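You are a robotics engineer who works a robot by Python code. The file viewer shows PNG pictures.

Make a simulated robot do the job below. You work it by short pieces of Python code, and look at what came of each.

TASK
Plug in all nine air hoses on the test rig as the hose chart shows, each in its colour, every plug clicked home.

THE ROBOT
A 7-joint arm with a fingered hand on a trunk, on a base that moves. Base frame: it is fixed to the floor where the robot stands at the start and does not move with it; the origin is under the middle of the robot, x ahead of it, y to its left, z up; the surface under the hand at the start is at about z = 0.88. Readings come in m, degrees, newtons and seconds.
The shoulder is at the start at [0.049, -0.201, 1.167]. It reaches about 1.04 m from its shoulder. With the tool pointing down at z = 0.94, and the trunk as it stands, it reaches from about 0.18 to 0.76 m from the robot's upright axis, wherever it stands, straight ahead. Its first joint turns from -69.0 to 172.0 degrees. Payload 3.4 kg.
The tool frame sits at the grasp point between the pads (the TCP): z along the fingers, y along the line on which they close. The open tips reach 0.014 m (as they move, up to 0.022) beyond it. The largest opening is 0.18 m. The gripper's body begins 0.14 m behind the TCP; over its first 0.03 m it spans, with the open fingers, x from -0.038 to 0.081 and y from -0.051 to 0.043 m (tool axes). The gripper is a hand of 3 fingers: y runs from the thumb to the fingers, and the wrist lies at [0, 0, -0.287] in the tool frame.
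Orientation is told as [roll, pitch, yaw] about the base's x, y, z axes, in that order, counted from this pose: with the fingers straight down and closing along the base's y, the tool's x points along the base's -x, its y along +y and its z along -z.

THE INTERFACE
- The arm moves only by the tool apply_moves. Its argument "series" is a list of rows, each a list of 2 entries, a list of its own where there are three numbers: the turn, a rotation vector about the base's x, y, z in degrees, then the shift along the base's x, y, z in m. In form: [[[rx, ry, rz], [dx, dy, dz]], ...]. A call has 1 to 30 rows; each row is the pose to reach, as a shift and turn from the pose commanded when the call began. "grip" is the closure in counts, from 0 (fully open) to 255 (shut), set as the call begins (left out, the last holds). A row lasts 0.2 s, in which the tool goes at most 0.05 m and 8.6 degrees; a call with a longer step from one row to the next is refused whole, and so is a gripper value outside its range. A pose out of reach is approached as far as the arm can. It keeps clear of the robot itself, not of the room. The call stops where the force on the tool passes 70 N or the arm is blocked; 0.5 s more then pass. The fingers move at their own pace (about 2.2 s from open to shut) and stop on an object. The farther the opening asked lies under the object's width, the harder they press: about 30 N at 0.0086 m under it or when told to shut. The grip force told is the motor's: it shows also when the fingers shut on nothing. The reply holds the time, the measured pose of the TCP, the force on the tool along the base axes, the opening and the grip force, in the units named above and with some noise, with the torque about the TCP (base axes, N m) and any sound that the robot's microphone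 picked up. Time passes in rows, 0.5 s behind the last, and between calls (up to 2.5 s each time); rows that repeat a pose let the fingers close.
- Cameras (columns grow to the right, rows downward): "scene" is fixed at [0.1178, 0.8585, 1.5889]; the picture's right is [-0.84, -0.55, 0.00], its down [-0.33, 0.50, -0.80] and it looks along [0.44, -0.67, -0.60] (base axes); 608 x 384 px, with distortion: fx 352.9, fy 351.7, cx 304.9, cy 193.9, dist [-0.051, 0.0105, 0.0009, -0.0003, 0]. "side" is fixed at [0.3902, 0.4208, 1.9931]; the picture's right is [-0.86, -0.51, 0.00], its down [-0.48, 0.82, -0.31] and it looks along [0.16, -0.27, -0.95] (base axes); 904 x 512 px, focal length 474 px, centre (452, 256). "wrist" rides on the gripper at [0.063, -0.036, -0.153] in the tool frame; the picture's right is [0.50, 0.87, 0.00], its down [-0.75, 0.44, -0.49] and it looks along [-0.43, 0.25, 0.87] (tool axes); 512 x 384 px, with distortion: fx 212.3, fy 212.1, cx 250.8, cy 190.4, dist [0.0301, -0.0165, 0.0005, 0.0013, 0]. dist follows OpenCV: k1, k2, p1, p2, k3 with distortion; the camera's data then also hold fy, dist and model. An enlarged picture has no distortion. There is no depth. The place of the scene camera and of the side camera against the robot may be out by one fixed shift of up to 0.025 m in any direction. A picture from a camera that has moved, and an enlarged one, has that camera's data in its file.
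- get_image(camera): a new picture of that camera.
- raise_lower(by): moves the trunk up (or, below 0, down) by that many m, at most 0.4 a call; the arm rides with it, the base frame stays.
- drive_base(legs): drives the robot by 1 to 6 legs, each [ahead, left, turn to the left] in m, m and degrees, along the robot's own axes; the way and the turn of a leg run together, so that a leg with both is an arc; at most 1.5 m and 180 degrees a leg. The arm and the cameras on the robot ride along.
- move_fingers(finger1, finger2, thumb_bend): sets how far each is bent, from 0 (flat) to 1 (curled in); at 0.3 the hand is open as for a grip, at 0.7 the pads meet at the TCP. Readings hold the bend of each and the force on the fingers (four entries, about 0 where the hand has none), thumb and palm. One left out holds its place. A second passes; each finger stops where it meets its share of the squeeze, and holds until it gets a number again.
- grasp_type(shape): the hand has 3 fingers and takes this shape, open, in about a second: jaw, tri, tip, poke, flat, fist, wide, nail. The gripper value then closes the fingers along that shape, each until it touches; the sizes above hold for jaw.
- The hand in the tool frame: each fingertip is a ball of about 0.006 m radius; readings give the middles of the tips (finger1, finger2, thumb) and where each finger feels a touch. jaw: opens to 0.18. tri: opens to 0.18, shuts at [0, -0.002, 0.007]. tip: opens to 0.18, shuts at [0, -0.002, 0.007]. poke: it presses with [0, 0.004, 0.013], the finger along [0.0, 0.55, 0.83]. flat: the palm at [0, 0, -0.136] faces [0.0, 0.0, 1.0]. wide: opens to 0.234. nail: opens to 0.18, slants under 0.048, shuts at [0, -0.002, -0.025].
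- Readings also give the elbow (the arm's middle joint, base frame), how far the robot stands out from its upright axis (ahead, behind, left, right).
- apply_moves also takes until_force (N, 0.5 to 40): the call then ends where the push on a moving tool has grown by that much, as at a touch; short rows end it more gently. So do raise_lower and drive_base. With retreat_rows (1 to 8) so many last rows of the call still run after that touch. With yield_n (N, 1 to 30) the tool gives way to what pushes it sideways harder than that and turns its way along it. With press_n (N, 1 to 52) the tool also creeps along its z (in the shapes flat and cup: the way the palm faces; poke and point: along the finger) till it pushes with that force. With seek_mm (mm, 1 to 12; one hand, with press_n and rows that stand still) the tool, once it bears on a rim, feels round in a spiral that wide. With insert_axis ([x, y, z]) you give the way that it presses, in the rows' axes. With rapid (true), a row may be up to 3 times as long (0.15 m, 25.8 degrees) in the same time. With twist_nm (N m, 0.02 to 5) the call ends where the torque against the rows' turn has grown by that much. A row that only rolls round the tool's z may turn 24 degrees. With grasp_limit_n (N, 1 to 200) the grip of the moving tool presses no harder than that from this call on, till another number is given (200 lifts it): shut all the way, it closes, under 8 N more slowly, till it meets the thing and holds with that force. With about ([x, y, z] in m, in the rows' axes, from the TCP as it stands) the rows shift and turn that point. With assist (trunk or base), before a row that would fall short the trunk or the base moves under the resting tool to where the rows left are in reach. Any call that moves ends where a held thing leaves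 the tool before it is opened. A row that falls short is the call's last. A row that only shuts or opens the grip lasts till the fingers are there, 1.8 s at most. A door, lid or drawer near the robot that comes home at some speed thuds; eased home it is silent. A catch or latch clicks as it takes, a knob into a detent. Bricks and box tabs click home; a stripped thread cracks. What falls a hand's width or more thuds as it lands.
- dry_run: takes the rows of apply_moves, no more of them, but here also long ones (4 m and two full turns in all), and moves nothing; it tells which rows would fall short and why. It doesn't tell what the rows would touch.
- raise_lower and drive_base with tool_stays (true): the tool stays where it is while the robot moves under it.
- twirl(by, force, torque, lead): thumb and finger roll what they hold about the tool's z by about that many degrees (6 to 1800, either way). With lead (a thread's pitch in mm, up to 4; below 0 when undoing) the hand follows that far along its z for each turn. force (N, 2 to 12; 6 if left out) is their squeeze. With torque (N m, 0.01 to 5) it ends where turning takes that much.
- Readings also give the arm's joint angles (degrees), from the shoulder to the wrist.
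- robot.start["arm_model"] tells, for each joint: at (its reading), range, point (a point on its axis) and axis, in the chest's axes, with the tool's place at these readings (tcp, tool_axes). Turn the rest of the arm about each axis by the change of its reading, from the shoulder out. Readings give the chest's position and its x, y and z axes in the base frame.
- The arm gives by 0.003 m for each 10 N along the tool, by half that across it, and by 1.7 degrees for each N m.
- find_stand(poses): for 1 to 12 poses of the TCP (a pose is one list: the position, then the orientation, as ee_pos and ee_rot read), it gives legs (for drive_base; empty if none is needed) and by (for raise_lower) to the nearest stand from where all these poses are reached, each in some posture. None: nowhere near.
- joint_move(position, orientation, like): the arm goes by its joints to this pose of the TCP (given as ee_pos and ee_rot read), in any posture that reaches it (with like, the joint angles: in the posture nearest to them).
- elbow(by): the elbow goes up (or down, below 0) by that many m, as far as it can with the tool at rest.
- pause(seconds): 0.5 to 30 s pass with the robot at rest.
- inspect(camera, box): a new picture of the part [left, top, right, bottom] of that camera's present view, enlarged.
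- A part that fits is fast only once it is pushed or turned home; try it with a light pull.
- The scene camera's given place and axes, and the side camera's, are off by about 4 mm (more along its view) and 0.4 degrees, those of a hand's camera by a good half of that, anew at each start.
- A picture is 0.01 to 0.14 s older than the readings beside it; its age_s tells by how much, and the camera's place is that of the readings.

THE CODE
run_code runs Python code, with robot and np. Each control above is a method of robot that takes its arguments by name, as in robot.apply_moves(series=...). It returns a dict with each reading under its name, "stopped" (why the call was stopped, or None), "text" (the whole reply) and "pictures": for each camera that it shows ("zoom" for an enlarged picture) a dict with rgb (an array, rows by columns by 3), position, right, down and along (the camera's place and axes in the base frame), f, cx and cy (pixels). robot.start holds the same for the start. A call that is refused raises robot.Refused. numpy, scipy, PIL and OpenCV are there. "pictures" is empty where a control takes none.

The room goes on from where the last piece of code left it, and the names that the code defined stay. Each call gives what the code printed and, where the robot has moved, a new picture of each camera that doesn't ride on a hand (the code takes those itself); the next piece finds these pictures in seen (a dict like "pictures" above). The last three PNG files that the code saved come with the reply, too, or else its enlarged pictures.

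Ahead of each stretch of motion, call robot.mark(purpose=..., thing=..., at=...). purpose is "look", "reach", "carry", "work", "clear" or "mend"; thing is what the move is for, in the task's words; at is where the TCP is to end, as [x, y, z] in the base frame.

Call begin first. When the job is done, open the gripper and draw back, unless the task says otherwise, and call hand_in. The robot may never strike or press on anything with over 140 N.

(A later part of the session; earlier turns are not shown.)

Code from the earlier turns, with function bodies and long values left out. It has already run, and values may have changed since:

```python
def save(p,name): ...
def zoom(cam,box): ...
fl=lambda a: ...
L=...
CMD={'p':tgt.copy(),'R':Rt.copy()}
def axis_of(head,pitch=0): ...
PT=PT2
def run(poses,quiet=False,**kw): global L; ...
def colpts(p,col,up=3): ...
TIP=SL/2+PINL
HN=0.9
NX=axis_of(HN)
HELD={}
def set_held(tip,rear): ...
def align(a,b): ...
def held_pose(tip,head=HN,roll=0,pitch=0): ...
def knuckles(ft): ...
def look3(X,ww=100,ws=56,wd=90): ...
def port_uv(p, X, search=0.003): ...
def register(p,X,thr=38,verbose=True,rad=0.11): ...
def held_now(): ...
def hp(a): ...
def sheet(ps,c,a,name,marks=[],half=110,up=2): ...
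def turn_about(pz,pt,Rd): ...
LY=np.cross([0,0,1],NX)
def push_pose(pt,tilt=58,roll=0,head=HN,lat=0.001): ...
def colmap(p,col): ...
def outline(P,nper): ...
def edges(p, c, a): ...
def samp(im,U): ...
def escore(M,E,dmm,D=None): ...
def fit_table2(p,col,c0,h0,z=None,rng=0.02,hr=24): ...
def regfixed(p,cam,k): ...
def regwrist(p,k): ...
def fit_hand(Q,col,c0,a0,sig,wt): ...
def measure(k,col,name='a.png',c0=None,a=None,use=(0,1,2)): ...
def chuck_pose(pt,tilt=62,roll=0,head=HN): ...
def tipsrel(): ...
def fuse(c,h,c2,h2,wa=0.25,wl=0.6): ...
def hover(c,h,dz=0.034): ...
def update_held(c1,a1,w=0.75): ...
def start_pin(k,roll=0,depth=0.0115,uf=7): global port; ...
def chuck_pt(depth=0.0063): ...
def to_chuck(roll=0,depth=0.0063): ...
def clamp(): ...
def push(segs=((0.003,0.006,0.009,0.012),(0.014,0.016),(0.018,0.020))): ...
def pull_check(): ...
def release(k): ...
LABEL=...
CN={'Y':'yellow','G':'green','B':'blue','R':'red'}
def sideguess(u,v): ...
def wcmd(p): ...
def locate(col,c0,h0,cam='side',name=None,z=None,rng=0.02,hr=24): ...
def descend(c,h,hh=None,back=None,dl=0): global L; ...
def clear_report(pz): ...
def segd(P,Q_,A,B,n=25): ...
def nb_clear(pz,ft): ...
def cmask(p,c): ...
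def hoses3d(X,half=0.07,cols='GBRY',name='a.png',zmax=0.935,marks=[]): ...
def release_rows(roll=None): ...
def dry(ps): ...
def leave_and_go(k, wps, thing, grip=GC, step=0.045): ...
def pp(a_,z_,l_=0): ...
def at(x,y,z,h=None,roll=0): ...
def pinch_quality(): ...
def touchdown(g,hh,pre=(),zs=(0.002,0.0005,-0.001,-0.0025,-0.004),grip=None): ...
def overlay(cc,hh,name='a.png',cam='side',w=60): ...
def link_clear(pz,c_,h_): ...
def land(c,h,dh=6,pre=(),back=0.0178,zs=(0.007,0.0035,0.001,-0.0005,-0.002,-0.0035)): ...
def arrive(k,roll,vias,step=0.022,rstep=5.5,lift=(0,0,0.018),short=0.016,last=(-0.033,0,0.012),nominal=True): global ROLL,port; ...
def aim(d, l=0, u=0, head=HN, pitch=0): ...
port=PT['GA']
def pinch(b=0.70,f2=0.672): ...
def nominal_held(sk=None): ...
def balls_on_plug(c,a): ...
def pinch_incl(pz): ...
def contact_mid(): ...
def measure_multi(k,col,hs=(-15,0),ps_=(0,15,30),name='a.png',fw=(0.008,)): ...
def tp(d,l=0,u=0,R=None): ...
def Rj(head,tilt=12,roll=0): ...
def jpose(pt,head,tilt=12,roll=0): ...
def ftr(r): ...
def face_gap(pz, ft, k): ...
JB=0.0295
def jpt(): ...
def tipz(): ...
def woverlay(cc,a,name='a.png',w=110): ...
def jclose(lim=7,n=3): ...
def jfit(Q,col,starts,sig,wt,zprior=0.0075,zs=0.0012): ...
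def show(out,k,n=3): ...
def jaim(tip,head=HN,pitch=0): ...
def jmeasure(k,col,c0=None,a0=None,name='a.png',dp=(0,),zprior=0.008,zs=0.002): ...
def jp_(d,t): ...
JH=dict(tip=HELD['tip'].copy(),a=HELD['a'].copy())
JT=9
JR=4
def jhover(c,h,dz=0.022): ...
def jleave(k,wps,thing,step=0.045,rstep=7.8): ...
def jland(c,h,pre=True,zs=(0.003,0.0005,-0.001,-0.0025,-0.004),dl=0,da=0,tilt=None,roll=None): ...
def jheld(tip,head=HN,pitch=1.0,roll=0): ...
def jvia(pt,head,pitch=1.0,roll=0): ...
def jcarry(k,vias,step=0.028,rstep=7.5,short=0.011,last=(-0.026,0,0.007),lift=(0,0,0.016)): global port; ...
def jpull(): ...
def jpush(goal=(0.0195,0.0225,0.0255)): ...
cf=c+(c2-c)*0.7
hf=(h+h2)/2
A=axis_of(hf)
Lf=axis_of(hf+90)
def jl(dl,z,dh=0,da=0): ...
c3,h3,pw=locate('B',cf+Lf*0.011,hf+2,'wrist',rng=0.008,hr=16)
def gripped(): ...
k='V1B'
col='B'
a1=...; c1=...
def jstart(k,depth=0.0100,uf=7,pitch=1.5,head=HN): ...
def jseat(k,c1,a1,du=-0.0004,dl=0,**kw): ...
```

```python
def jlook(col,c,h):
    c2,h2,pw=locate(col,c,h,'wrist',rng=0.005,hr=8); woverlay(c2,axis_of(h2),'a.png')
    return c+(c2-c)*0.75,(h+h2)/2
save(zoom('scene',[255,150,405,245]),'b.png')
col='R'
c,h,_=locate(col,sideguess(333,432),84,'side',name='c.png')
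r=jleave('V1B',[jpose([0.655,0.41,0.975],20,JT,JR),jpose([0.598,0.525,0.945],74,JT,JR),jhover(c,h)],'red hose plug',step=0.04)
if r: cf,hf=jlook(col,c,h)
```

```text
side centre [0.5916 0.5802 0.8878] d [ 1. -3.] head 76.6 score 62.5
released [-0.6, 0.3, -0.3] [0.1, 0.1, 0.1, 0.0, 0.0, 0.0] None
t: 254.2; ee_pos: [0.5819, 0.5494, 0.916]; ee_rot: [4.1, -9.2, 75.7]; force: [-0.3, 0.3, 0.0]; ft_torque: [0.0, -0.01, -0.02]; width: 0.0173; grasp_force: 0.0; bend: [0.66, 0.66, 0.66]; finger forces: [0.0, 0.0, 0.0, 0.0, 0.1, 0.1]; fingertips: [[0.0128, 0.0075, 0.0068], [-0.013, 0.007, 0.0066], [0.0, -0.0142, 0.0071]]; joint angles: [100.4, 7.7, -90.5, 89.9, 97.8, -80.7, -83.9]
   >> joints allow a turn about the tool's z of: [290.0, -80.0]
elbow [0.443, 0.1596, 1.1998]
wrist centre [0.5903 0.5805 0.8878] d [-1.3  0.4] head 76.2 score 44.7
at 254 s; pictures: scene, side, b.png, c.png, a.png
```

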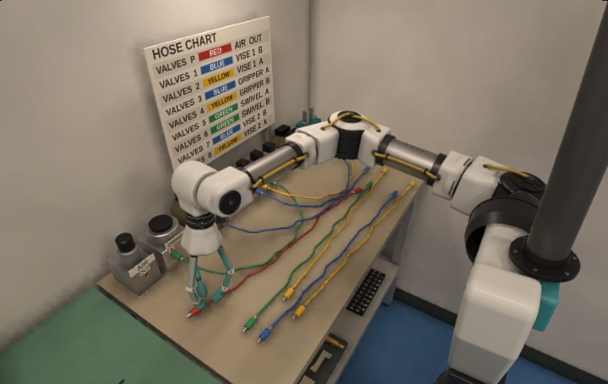

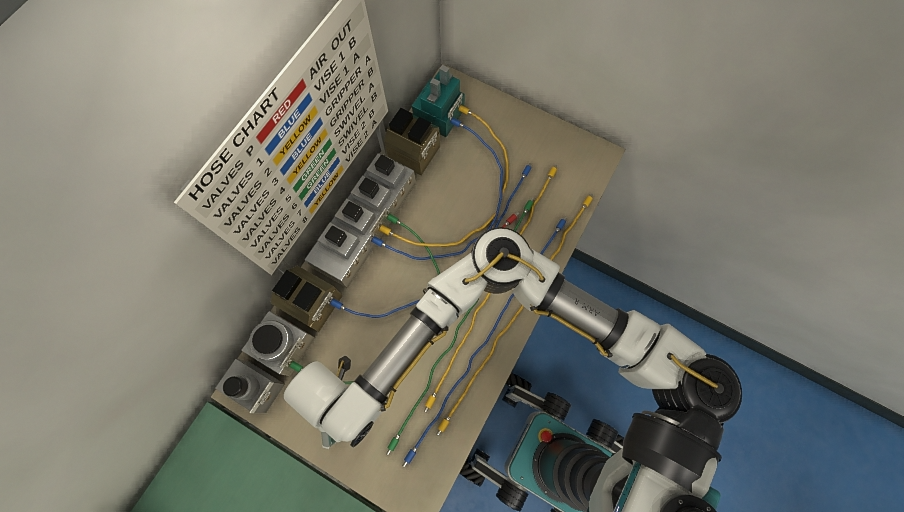

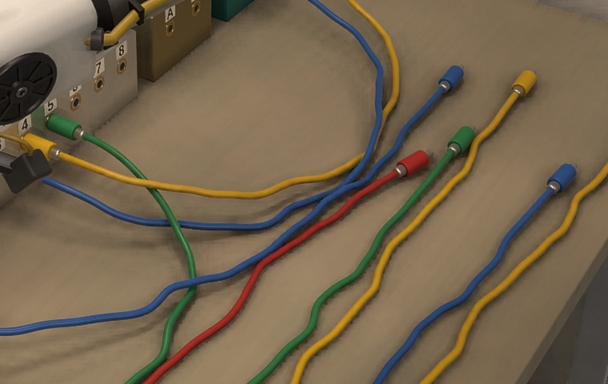

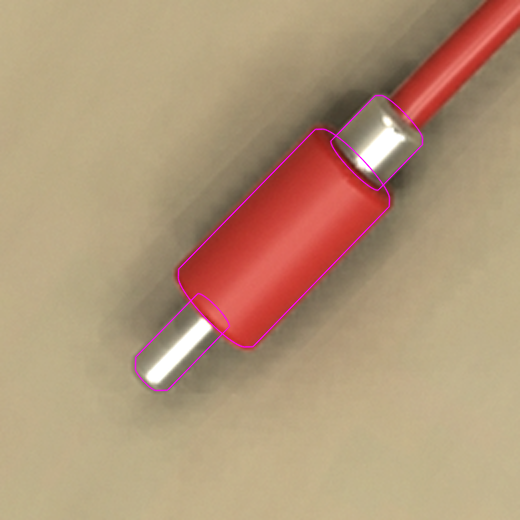

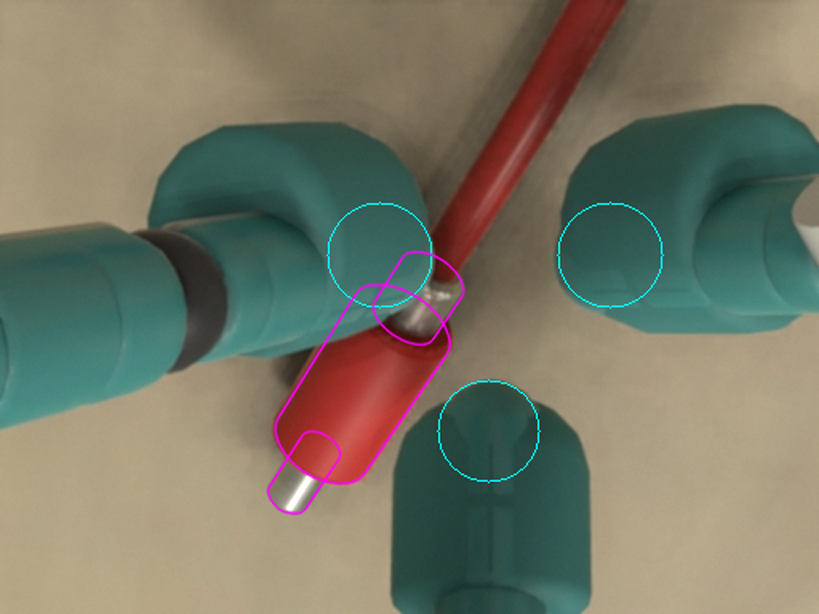

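```python
def jpick(cf,hf,**kw):
    if not jland(cf,hf,**kw): return False
    woverlay(cf,axis_of(hf),'d.png')
    jclose(n=2); return gripped()
k='AIR'
HELD['tip']=JH['tip'].copy(); HELD['a']=JH['a'].copy()
if dry([jheld(PT[k]+NX*0.02)]) and jpick(cf,hf):
    res=jcarry(k,[([0.592,0.562,0.925],74),([0.622,0.585,0.938],46),([0.655,0.593,0.936],16)])
    if res: c1,a1,Q=res
```

```text
down: cmd z 0.8895 tip heights [ 6.9 11.3  7.2] fingers [0.7, 0.1, 0.0, 0.1, 0.1, 0.0] force [-0.2, -0.5, 0.7] [[0.0135, 0.0042, 0.0134], None, None] True
t: 257.5; ee_pos: [0.5813, 0.5515, 0.897]; ee_rot: [4.1, -9.2, 75.7]; force: [-0.1, -0.1, 1.8]; ft_torque: [0.0, -0.02, -0.02]; width: 0.0038; grasp_force: 6.9; bend: [0.68, 0.68, 0.7]; finger forces: [0.1, 3.0, 0.0, 0.1, 0.5, 0.0]; fingertips: [[0.0076, 0.006, 0.0084], [-0.0082, 0.0073, 0.007], [0.0, -0.0084, 0.0076]]; joint angles: [98.7, 7.4, -91.4, 89.9, 96.1, -79.6, -83.6]
   >> mean force: [-0.15, -0.22, 1.32] | touch: [-, [-0.0077, 0.002, 0.0089], [0.003, -0.0109, 0.0154]] | joints allow a turn about the tool's z of: [260.0, -80.0]
tip heights [ 6.4 10.4  7.4]
jaw gap 14.4 OK
15 rows
t: 261.3; ee_pos: [0.6764, 0.5921, 0.9325]; ee_rot: [0.3, -11.5, -6.5]; force: [-0.1, 0.3, -0.2]; ft_torque: [0.0, -0.01, 0.02]; width: 0.003; grasp_force: 3.1; bend: [0.68, 0.7, 0.7]; finger forces: [0.0, 1.7, 0.0, 0.0, 0.1, 0.0]; fingertips: [[0.008, 0.0065, 0.0066], [-0.0044, 0.007, 0.0064], [0.0, -0.0093, 0.008]]; joint angles: [104.1, -9.9, -96.7, 65.2, 89.6, -84.2, -7.8]
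   >> touch: [-, [-0.008, 0.0053, 0.0109], -] | joints allow a turn about the tool's z of: [180.0, -160.0]
elbow [0.4257, 0.2756, 1.2206]
  wrist reg AIR -0.7 -0.7 (82)
96.6 tip [-10.5   1.1  -4.9] rear [-55.4   0.7  -3.5] head 1.4 pitch -1.8 [38.3, 4.2, 6.8] | rear in tool [-7.5  0.8 14.5]
96.3 tip [-10.5   1.1  -4.9] rear [-55.4   0.7  -3.5] head 1.4 pitch -1.7 [38.3, 4.2, 6.9] | rear in tool [-7.5  0.8 14.6]
at 261 s; pictures: scene, side, b.png, c.png, a.png
```

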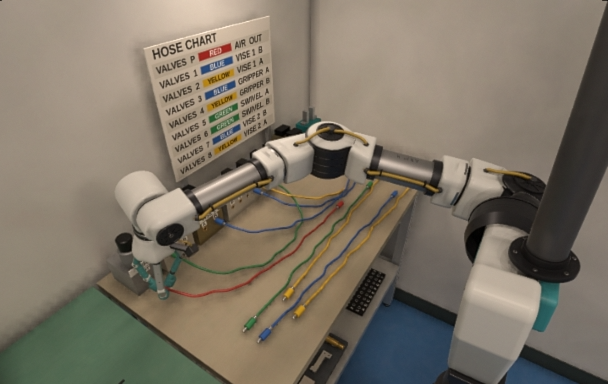

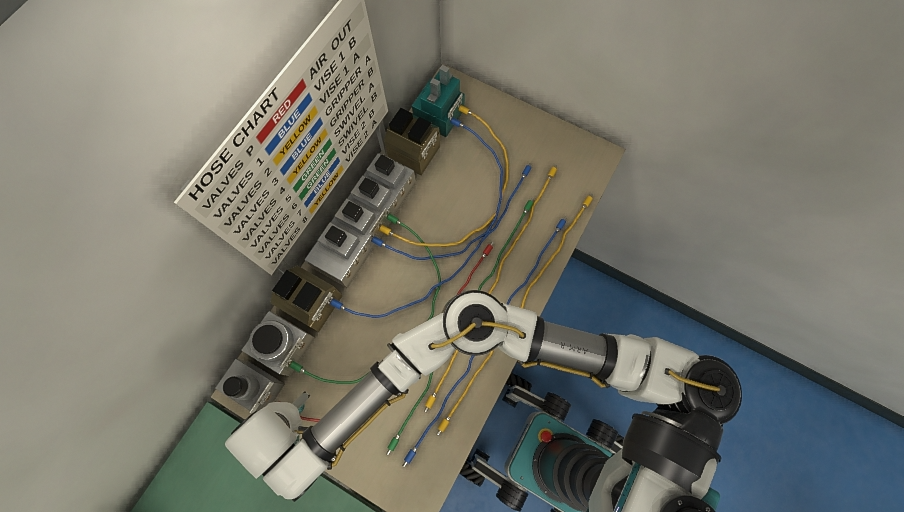

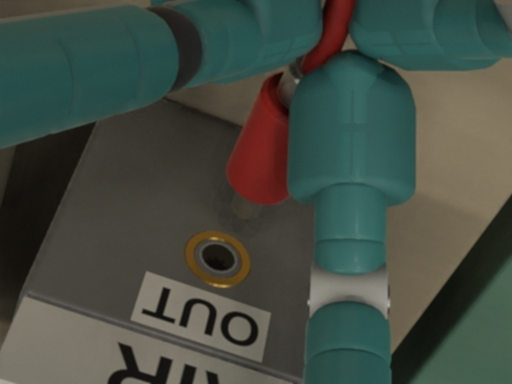

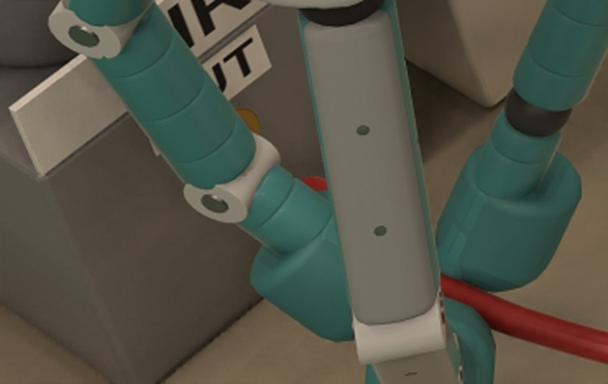

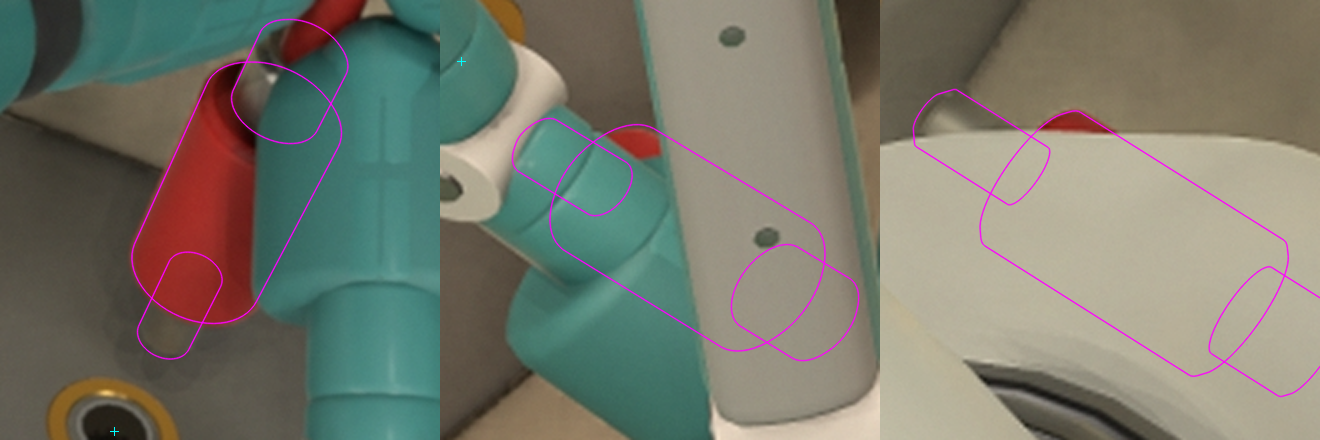

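```python
ok=jseat(k,c1,a1,du=0)
```

```text
len 44.9 head 1.4 pitch -1.8 | in hand: tip [ 49.  -19.1  30.8] skew -25.3 nose 33.3
t: 263.1; ee_pos: [0.6946, 0.5941, 0.9354]; ee_rot: [0.8, -14.5, -7.3]; force: [-5.6, 0.6, 0.1]; ft_torque: [-0.03, 0.05, 0.01]; width: 0.0038; grasp_force: 6.6; bend: [0.69, 0.7, 0.7]; finger forces: [0.0, 2.3, 0.0, 0.1, 0.1, 0.0]; fingertips: [[0.0083, 0.005, 0.0066], [-0.0034, 0.0061, 0.0042], [0.0001, -0.0077, 0.0076]]; joint angles: [103.9, -10.6, -97.5, 63.8, 87.0, -82.7, -7.7]
   >> touch: [-, [-0.005, 0.0043, 0.0101], -] | joints allow a turn about the tool's z of: [180.0, -160.0]
tips [[-53.1, 9.3, 2.1], [-42.3, 8.8, 7.4], [-46.7, -4.4, 3.0]] lag [-1.7  2.7 -0.5]
commanded depth 10.0
t: 264.4; ee_pos: [0.6988, 0.5943, 0.9336]; ee_rot: [1.0, -17.3, -7.4]; force: [-15.3, -1.5, -0.2]; ft_torque: [0.02, 0.16, -0.06]; width: 0.0036; grasp_force: 30.4; bend: [0.69, 0.73, 0.69]; finger forces: [0.0, 0.0, 0.1, 0.0, 0.6, 0.0]; fingertips: [[0.0068, 0.0051, 0.005], [0.0053, 0.0048, 0.0032], [0.0003, -0.0065, 0.0072]]; joint angles: [103.9, -10.0, -98.7, 65.9, 84.4, -81.2, -5.6]
   >> touch: [-, -, [-0.0029, -0.0031, 0.0086]] | joints allow a turn about the tool's z of: [180.0, -160.0]
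tips [[-47.5, 9.3, 2.0], [-46.7, 8.9, 4.2], [-42.3, -3.1, 1.7]] lag [-6.6  2.7 -1.9]
t: 265.3; ee_pos: [0.703, 0.5922, 0.9324]; ee_rot: [1.0, -17.3, -7.5]; force: [-14.2, -2.6, -0.4]; ft_torque: [0.01, 0.11, -0.03]; width: 0.0036; grasp_force: 29.4; bend: [0.69, 0.73, 0.69]; finger forces: [0.0, 0.0, 0.0, 0.0, 0.2, 0.0]; fingertips: [[0.0079, 0.0051, 0.0068], [0.0058, 0.0036, 0.002], [0.0003, -0.0065, 0.0072]]; joint angles: [103.7, -10.2, -98.6, 65.0, 84.4, -81.2, -6.2]
   >> joints allow a turn about the tool's z of: [180.0, -160.0] | heard: snap
tips [[-43.8, 7.3, -1.2], [-43.5, 5.6, 4.0], [-38.2, -5.3, 0.5]] lag [-5.4  0.6 -3.1]
snap True
pull 3.9 N after 14.9 mm []
holds True
at 266 s; pictures: scene, side, a.png, b.png, c.png
```

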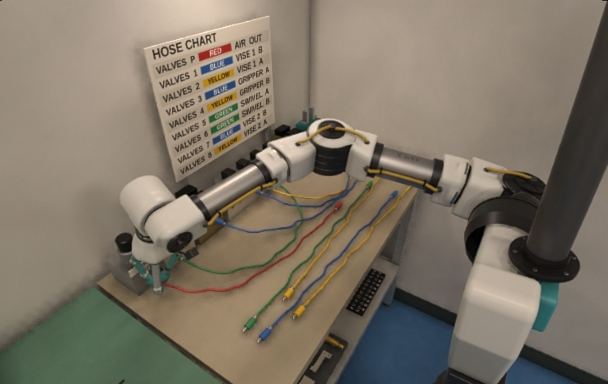

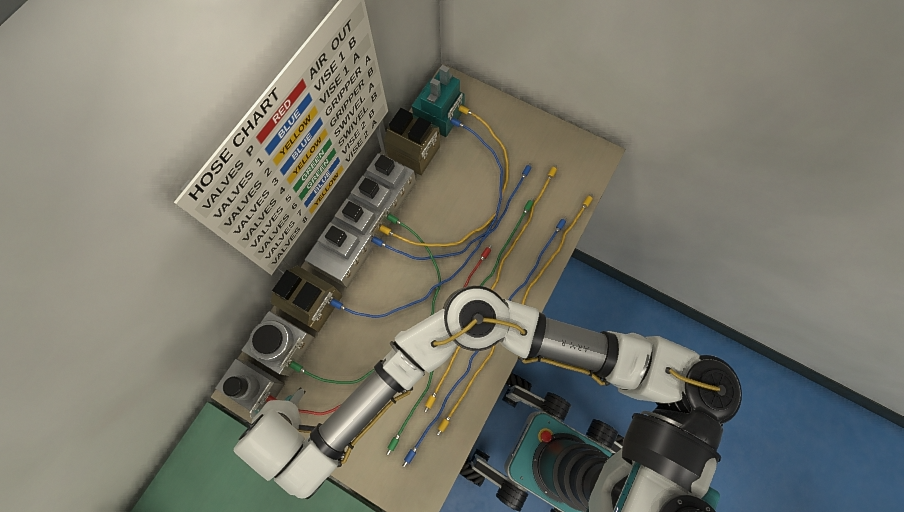

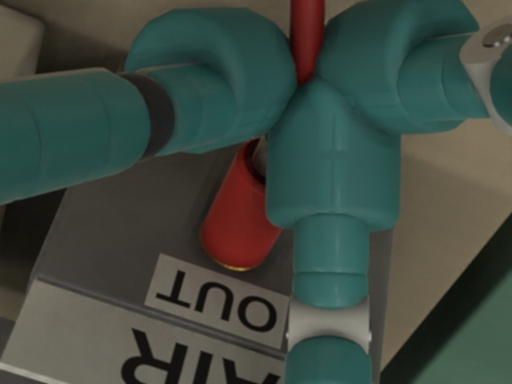

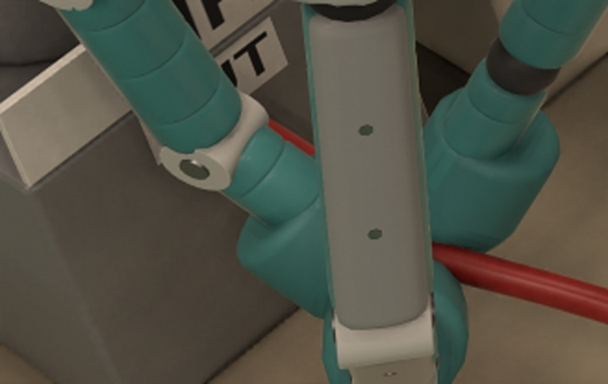

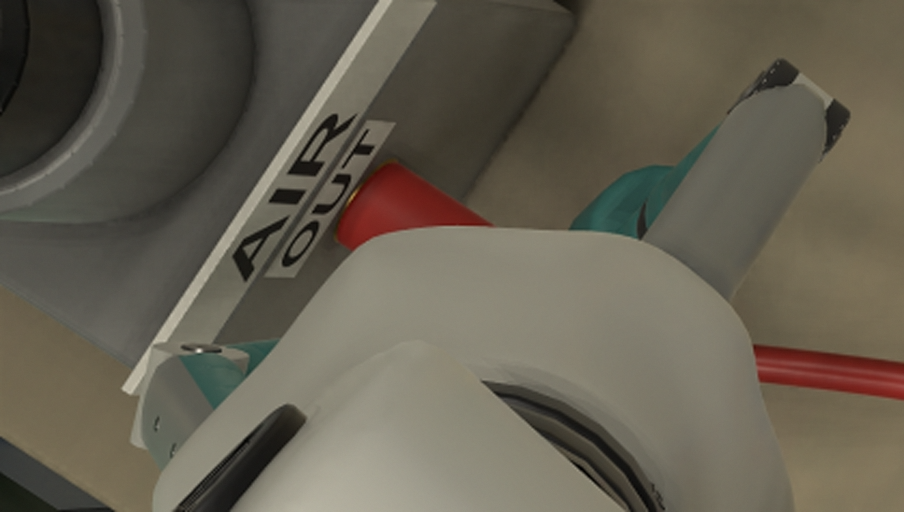

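```python
def jsurvey(col,u,v,h0,cam='side'):
    c,h,_=locate(col,sideguess(u,v),h0,cam,name='c.png')
    g=c-axis_of(h)*JB; pz=jpose(g,h,JT,JR); hoses3d(g,half=0.045,name='b.png',zmax=0.92,marks=list(pz[0]+np.array(ftr(0.0148))@pz[1].T))
    return c,h
col='R'
c,h=jsurvey(col,486,253,-95)
r=jleave('AIR',[jpose([0.645,0.53,0.985],-12,JT,0),jpose([0.53,0.17,0.975],-78,JT,JR),jhover(c,h)],'red hose plug, other end')
if r: cf,hf=jlook(col,c,h)
```

```text
side centre [0.5047 0.0583 0.8878] d [ 0.1 -0.2] head -93.2 score 56.4
released [0.0, -0.5, 0.0] [0.0, 0.1, 0.0, 0.0, 0.0, 0.1] None
t: 271.2; ee_pos: [0.5114, 0.0921, 0.9138]; ee_rot: [4.1, -9.0, -93.8]; force: [0.7, -0.7, 0.1]; ft_torque: [0.0, -0.01, 0.0]; width: 0.0188; grasp_force: 0.1; bend: [0.66, 0.66, 0.66]; finger forces: [0.0, 0.1, 0.0, 0.1, 0.0, 0.1]; fingertips: [[0.0135, 0.0077, 0.0064], [-0.0128, 0.0076, 0.0071], [0.0, -0.0156, 0.0069]]; joint angles: [111.0, 62.0, -104.2, 129.8, 88.3, -92.6, 70.6]
   >> joints allow a turn about the tool's z of: [100.0, -240.0]
elbow [0.2633, -0.1449, 1.2197]
wrist centre [0.5051 0.0544 0.8878] d [ 0.4 -3.9] head -95.0 score 43.6
at 271 s; pictures: scene, side, c.png, b.png, a.png
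```

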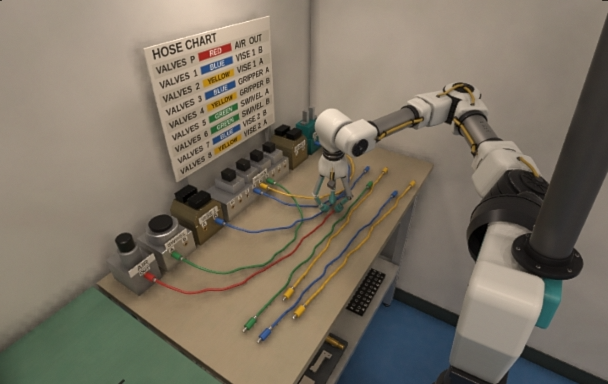

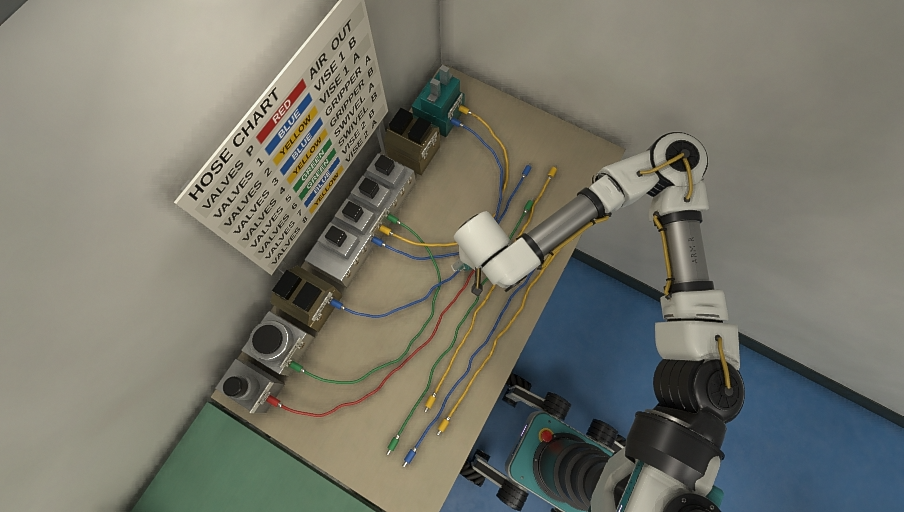

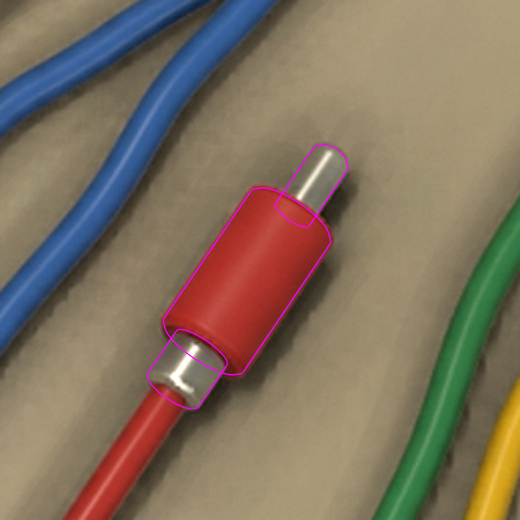

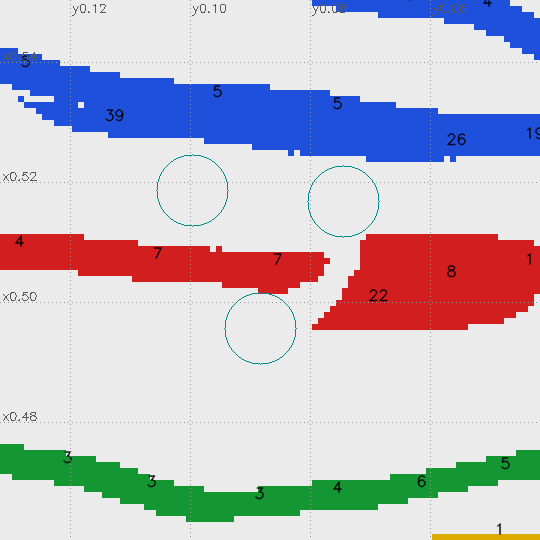

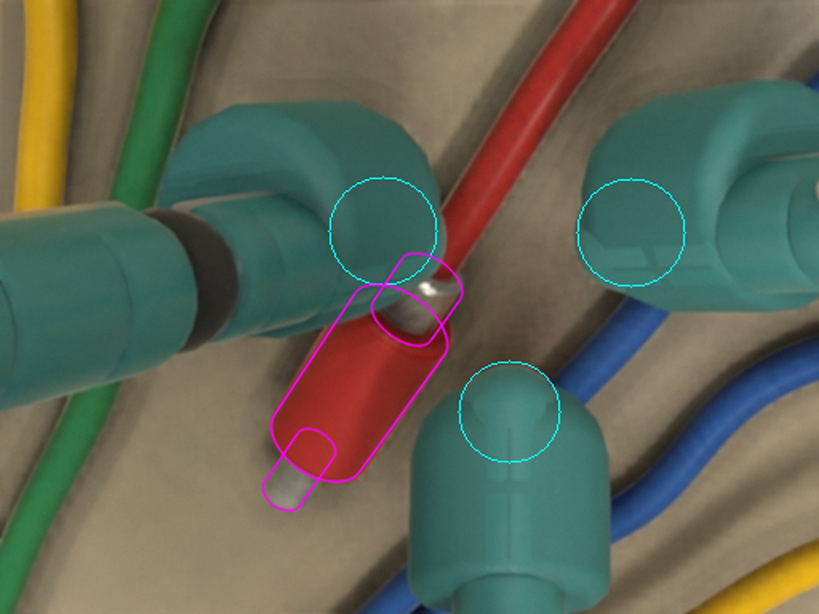

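```python
print((np.array(L['ee_pos'])-CMD['p'])*1000)
def jcheck(col,cf,hf):
    c3,h3,pw=locate(col,cf,hf,'wrist',rng=0.005,hr=8); woverlay(c3,axis_of(h3),'d.png')
    e=((c3-axis_of(h3)*JB)-jpt())@np.array([axis_of(hf),axis_of(hf+90)]).T*1000; print('grip point wanted - now',np.round(e,1))
    return abs(e[0])<2.6 and abs(e[1])<2.6
def jpick(col,cf,hf,**kw):
    if not jland(cf,hf,**kw): return False
    if not jcheck(col,cf,hf): return False
    jclose(n=2); return gripped()
cf=cf+np.array([0,0.0008,0])
k='P'
if jpick(col,cf,hf):
    res=jcarry(k,[([0.515,0.100,0.930],-82),([0.560,0.165,0.962],-58),([0.615,0.240,0.962],-26),([0.655,0.274,0.945],-5)],step=0.032)
    if res: c1,a1,Q=res
```

```text
[ 1.3158  0.495  -3.1307]
down: cmd z 0.8899 tip heights [ 7.1 11.2  7.7] fingers [2.3, 0.0, 0.0, 0.0, 0.0, 0.0] force [-0.1, 1.0, 2.2] [[0.0137, 0.0043, 0.0139], None, None] True
wrist centre [0.5041 0.056  0.8878] d [-0.8 -0.2] head -93.6 score 46.5
grip point wanted - now [ 0.2 -1.1]
t: 274.3; ee_pos: [0.5107, 0.0866, 0.8971]; ee_rot: [4.1, -9.2, -94.7]; force: [0.4, 1.0, 1.9]; ft_torque: [0.03, -0.02, 0.03]; width: 0.0038; grasp_force: 7.4; bend: [0.68, 0.69, 0.69]; finger forces: [1.3, 1.0, 0.0, 0.0, 0.0, 0.0]; fingertips: [[0.0083, 0.0049, 0.009], [-0.0055, 0.006, 0.0073], [0.0003, -0.009, 0.0077]]; joint angles: [108.8, 62.7, -104.9, 129.6, 85.9, -91.3, 70.9]
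   >> mean force: [0.43, 0.69, 2.33] | touch: [[0.0102, 0.0016, 0.0154], [-0.0078, 0.0023, 0.0084], -] | joints allow a turn about the tool's z of: [100.0, -240.0]
tip heights [5.8 9.7 7.3]
jaw gap 13.9 OK
15 rows
t: 277.9; ee_pos: [0.6816, 0.2773, 0.9332]; ee_rot: [0.7, -11.8, -7.2]; force: [0.4, -0.4, -0.9]; ft_torque: [0.01, 0.01, 0.01]; width: 0.0033; grasp_force: 3.0; bend: [0.69, 0.7, 0.69]; finger forces: [0.0, 0.9, 0.0, 0.1, 0.0, 0.0]; fingertips: [[0.0083, 0.0049, 0.009], [-0.0026, 0.0052, 0.0058], [-0.0005, -0.0095, 0.0083]]; joint angles: [104.5, 33.5, -97.6, 101.1, 85.8, -82.6, -14.6]
   >> touch: [-, [-0.0072, 0.0031, 0.0098], -] | joints allow a turn about the tool's z of: [190.0, -150.0]
elbow [0.3932, -0.0047, 1.2262]
  wrist reg P 0.1 -0.8 (80) | 1 0.6 -0.8 (78)
96.8 tip [-10.5  -3.1  -2.4] rear [-55.4  -0.9  -2.6] head -1.9 pitch 0.3 [40.2, 8.7, 0.0] | rear in tool [-7.9 -0.8 13.8]
96.7 tip [-10.4  -3.3  -2.4] rear [-55.2  -1.   -2.8] head -2.0 pitch 0.6 [41.8, 8.5, 0.0] | rear in tool [-8.  -0.8 14. ]
at 278 s; pictures: scene, side, b.png, c.png, a.png
```

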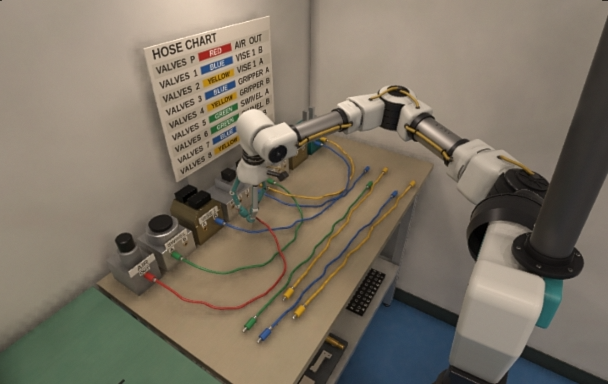

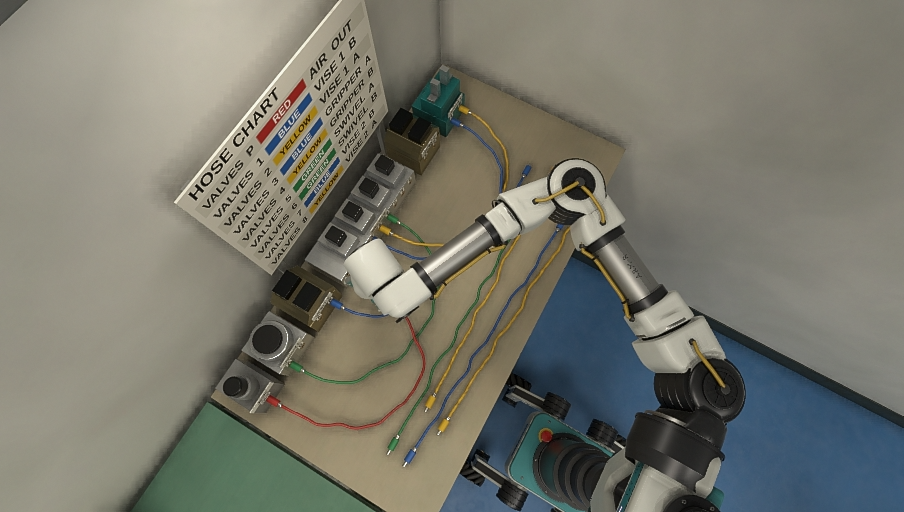

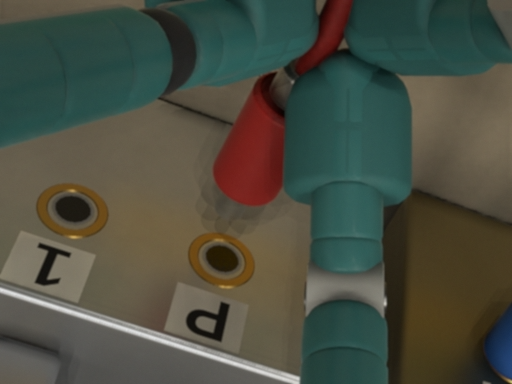

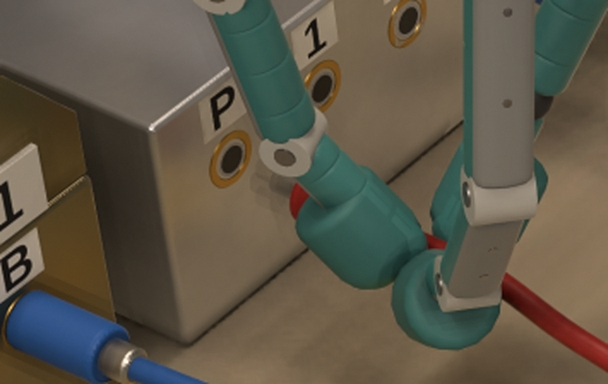

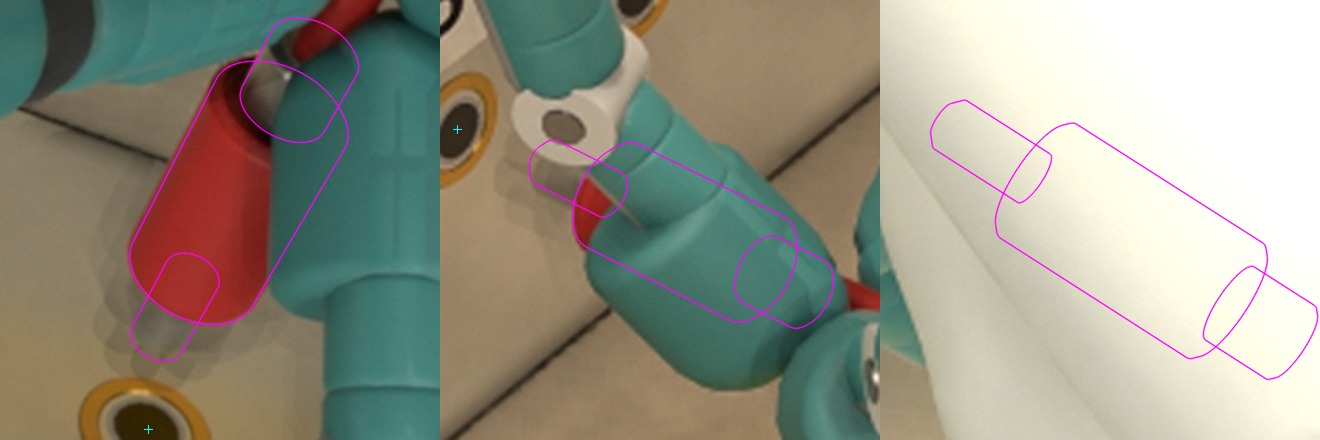

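```python
JH['tip']=JH['tip']+Rj(0,11.5).T@np.array([0.0004,0,-0.0023])
ok=jseat(k,c1,a1,du=-0.0002)
```

```text
len 44.9 head -1.9 pitch 0.3 | in hand: tip [ 46.6 -23.2  31.3] skew -29.9 nose 33.9
t: 279.7; ee_pos: [0.6994, 0.2796, 0.935]; ee_rot: [0.3, -12.3, -4.1]; force: [-4.8, -1.3, -0.5]; ft_torque: [-0.02, 0.06, -0.02]; width: 0.0031; grasp_force: 7.4; bend: [0.69, 0.71, 0.69]; finger forces: [0.1, 1.7, 0.1, 0.0, 0.1, 0.0]; fingertips: [[0.0076, 0.0048, 0.0083], [-0.0021, 0.0046, 0.0063], [-0.0005, -0.0095, 0.0083]]; joint angles: [103.9, 32.2, -97.2, 97.5, 85.3, -81.9, -19.8]
   >> touch: [-, [-0.0069, 0.0021, 0.0095], -] | joints allow a turn about the tool's z of: [190.0, -150.0]
tips [[-53.0, 7.6, 0.3], [-44.0, 6.6, 4.3], [-46.3, -7.3, 1.9]] lag [-2.2  0.6 -0.8]
commanded depth 10.0
t: 281.1; ee_pos: [0.7068, 0.2792, 0.9335]; ee_rot: [0.5, -15.4, -4.3]; force: [-10.6, -1.3, -0.9]; ft_torque: [-0.01, 0.09, -0.09]; width: 0.0038; grasp_force: 29.7; bend: [0.69, 0.73, 0.69]; finger forces: [0.2, 0.0, 0.0, 0.1, 0.0, 0.0]; fingertips: [[0.007, 0.0039, 0.0069], [0.0051, 0.0024, 0.0034], [0.0003, -0.0081, 0.0071]]; joint angles: [103.4, 32.7, -97.8, 99.0, 81.7, -80.3, -18.1]
   >> joints allow a turn about the tool's z of: [190.0, -150.0] | heard: snap
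tips [[-44.9, 6.1, 0.0], [-44.1, 4.5, 3.9], [-39.5, -6.4, 1.5]] lag [-3.9  0.1 -1.9]
snap True
pull 5.1 N after 12.3 mm []
holds True
at 282 s; pictures: scene, side, a.png, b.png, c.png
```

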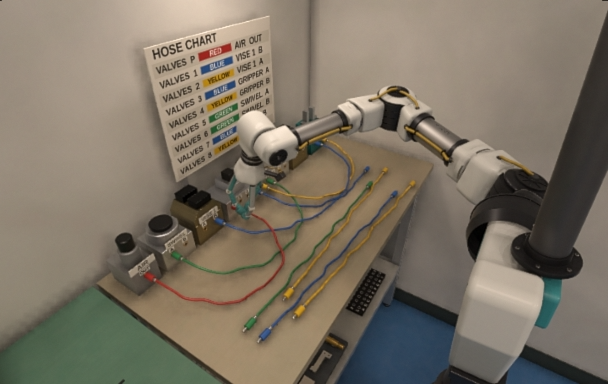

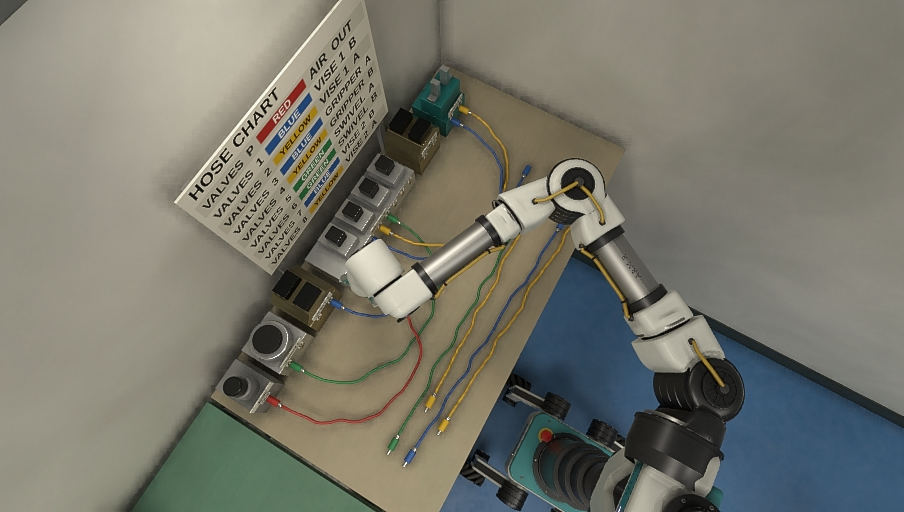

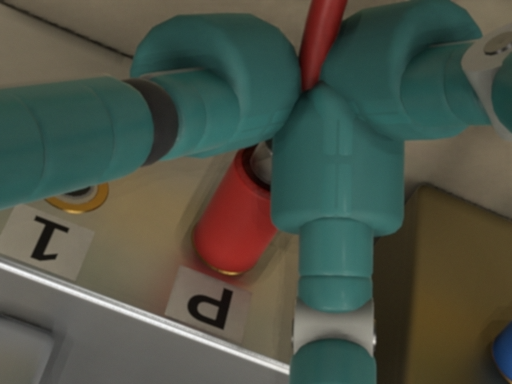

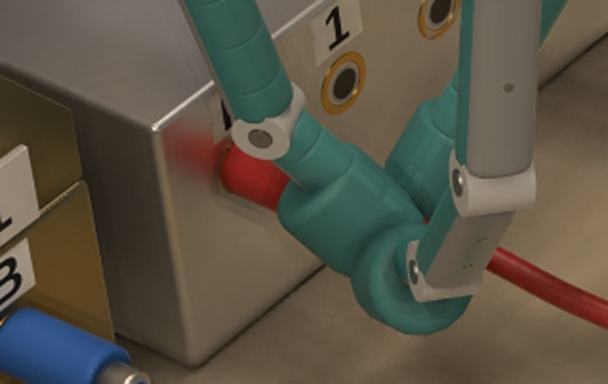

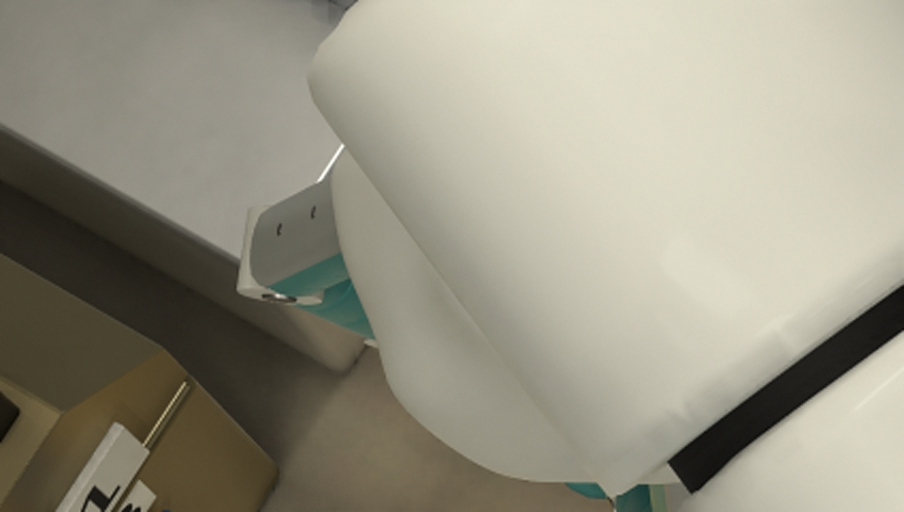

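```python
col='B'
c,h=jsurvey(col,527,171,-97,'scene')
r=jleave('P',[jpose([0.645,0.22,0.985],-14,JT,0),jpose([0.55,-0.08,0.975],-82,JT,JR),jhover(c,h)],'blue hose plug, other end')
if r: cf,hf=jlook(col,c,h); print((np.array(L['ee_pos'])-CMD['p'])*1000)
```

```text
scene centre [ 0.5235 -0.189   0.8878] d [1.2 0.4] head -87.9 score 50.3
released [0.5, -0.7, 0.2] [0.1, 0.1, 0.0, 0.1, 0.1, 0.0] None
t: 287.6; ee_pos: [0.527, -0.1543, 0.9182]; ee_rot: [4.1, -9.2, -88.7]; force: [0.0, 0.0, 0.3]; ft_torque: [-0.01, -0.04, 0.01]; width: 0.0165; grasp_force: 0.0; bend: [0.66, 0.66, 0.67]; finger forces: [0.0, 0.1, 0.1, 0.1, 0.0, 0.1]; fingertips: [[0.0133, 0.0082, 0.007], [-0.0125, 0.0069, 0.0062], [0.0002, -0.0153, 0.0083]]; joint angles: [108.0, 81.4, -101.1, 111.2, 82.1, -91.6, 28.0]
   >> joints allow a turn about the tool's z of: [140.0, -190.0]
elbow [0.1458, -0.1928, 1.1853]
wrist centre [ 0.5236 -0.1936  0.8878] d [ 0.1 -4.6] head -89.0 score 41.4
[1.2133 1.0299 1.2693]
at 288 s; pictures: scene, side, c.png, b.png, a.png
```

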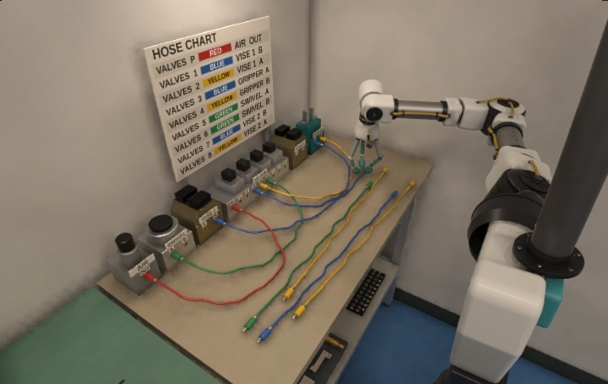

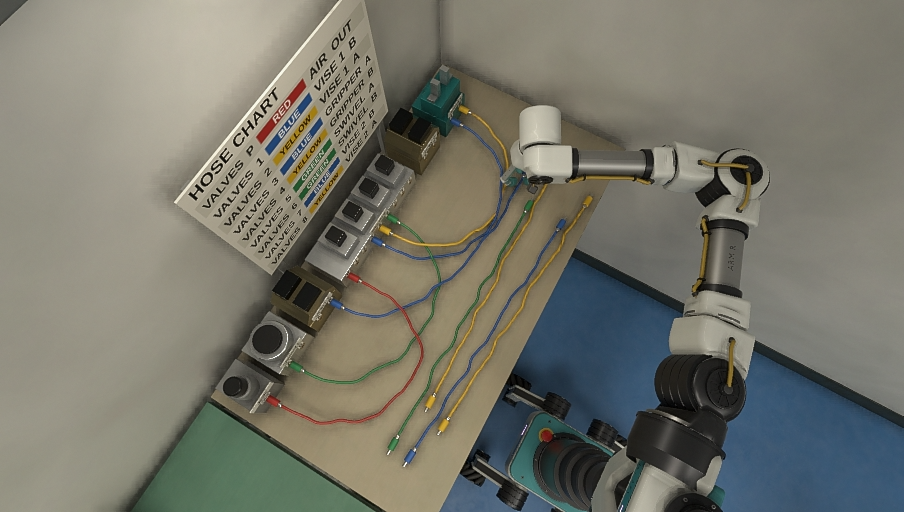

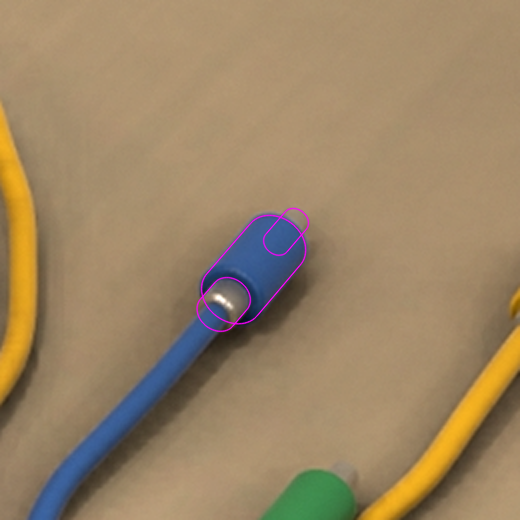

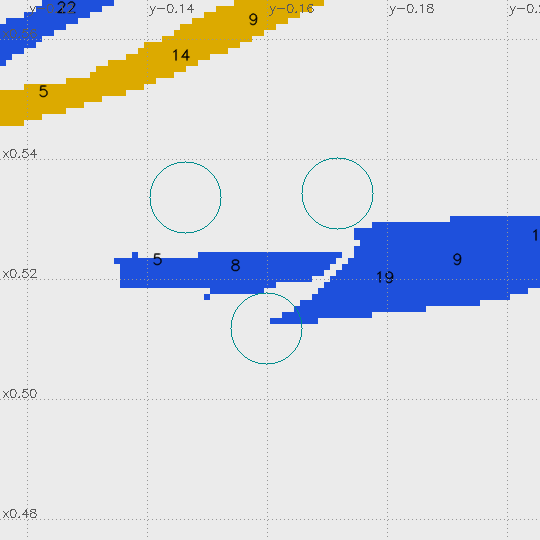

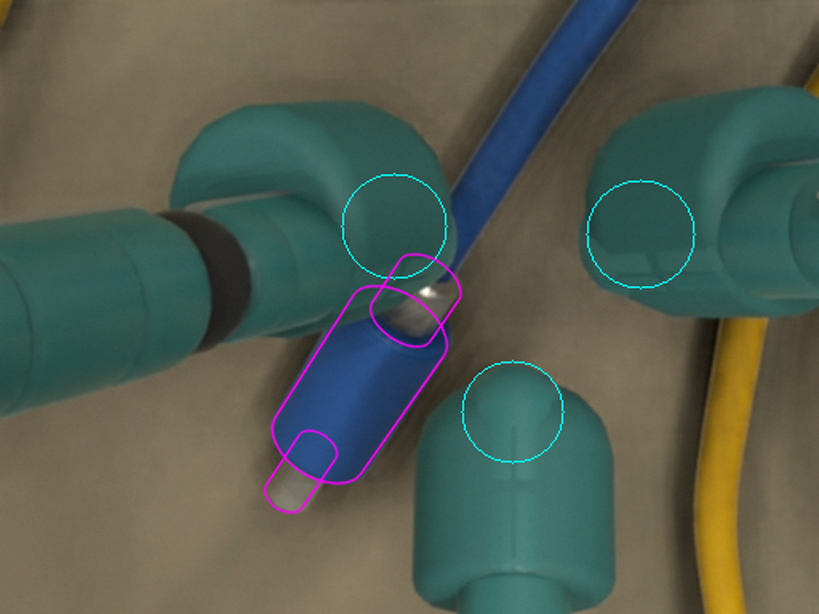

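```python
k='1'
if jpick(col,cf,hf):
    res=jcarry(k,[([0.530,-0.145,0.935],-80),([0.560,-0.060,0.980],-55),([0.605,0.060,0.990],-28),([0.640,0.175,0.985],-6),([0.658,0.236,0.955],1)],step=0.034)
    if res: c1,a1,Q=res
```

```text
down: cmd z 0.8892 tip heights [ 6.8 10.3  7. ] fingers [0.2, 0.1, 0.0, 0.0, 0.0, 0.1] force [0.6, 0.3, 1.1] None True
wrist centre [ 0.5223 -0.1916  0.8878] d [-1.3  0.8] head -88.0 score 41.0
grip point wanted - now [-0.9 -1.5]
t: 290.9; ee_pos: [0.528, -0.1611, 0.8969]; ee_rot: [4.0, -9.0, -89.3]; force: [0.3, 0.4, 2.5]; ft_torque: [0.04, -0.01, 0.0]; width: 0.0035; grasp_force: 5.4; bend: [0.68, 0.69, 0.7]; finger forces: [0.7, 1.6, 0.1, 0.0, 1.1, 0.1]; fingertips: [[0.0087, 0.0058, 0.0082], [-0.0064, 0.0073, 0.0065], [-0.0002, -0.0086, 0.0074]]; joint angles: [105.8, 81.7, -101.6, 110.2, 80.9, -89.0, 27.7]
   >> mean force: [-0.27, 0.47, 1.88] | touch: [[0.0116, 0.0011, 0.0149], [-0.0071, 0.003, 0.009], [0.0039, -0.0108, 0.0152]] | joints allow a turn about the tool's z of: [140.0, -190.0]
tip heights [ 6.4 10.5  7.5]
jaw gap 14.4 OK
18 rows
t: 295.2; ee_pos: [0.6825, 0.2443, 0.9355]; ee_rot: [0.4, -11.4, -6.8]; force: [0.1, -0.2, -1.4]; ft_torque: [-0.01, 0.02, 0.02]; width: 0.0026; grasp_force: 2.6; bend: [0.69, 0.7, 0.7]; finger forces: [0.1, 2.2, 0.1, 0.0, 0.0, 0.1]; fingertips: [[0.0066, 0.0044, 0.0068], [-0.0041, 0.007, 0.006], [-0.0002, -0.0086, 0.0074]]; joint angles: [103.3, 37.1, -95.5, 101.7, 85.2, -84.3, -18.0]
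   >> touch: [-, [-0.0061, 0.004, 0.0107], -] | joints allow a turn about the tool's z of: [190.0, -150.0]
elbow [0.3817, -0.0213, 1.2175]
  wrist reg 1 -0.0 0.2 (86) | 2 0.2 0.2 (85)
96.8 tip [-10.6   4.7   0.8] rear [-55.4   1.7  -0.9] head 4.8 pitch 2.1 [38.9, 12.3, -0.1] | rear in tool [-7.8  1.8 14.3]
96.7 tip [-10.6   4.7   0.7] rear [-55.3   1.7  -0.9] head 4.8 pitch 2.1 [38.9, 12.3, -0.1] | rear in tool [-7.9  1.8 14.4]
at 295 s; pictures: scene, side, b.png, c.png, a.png
```

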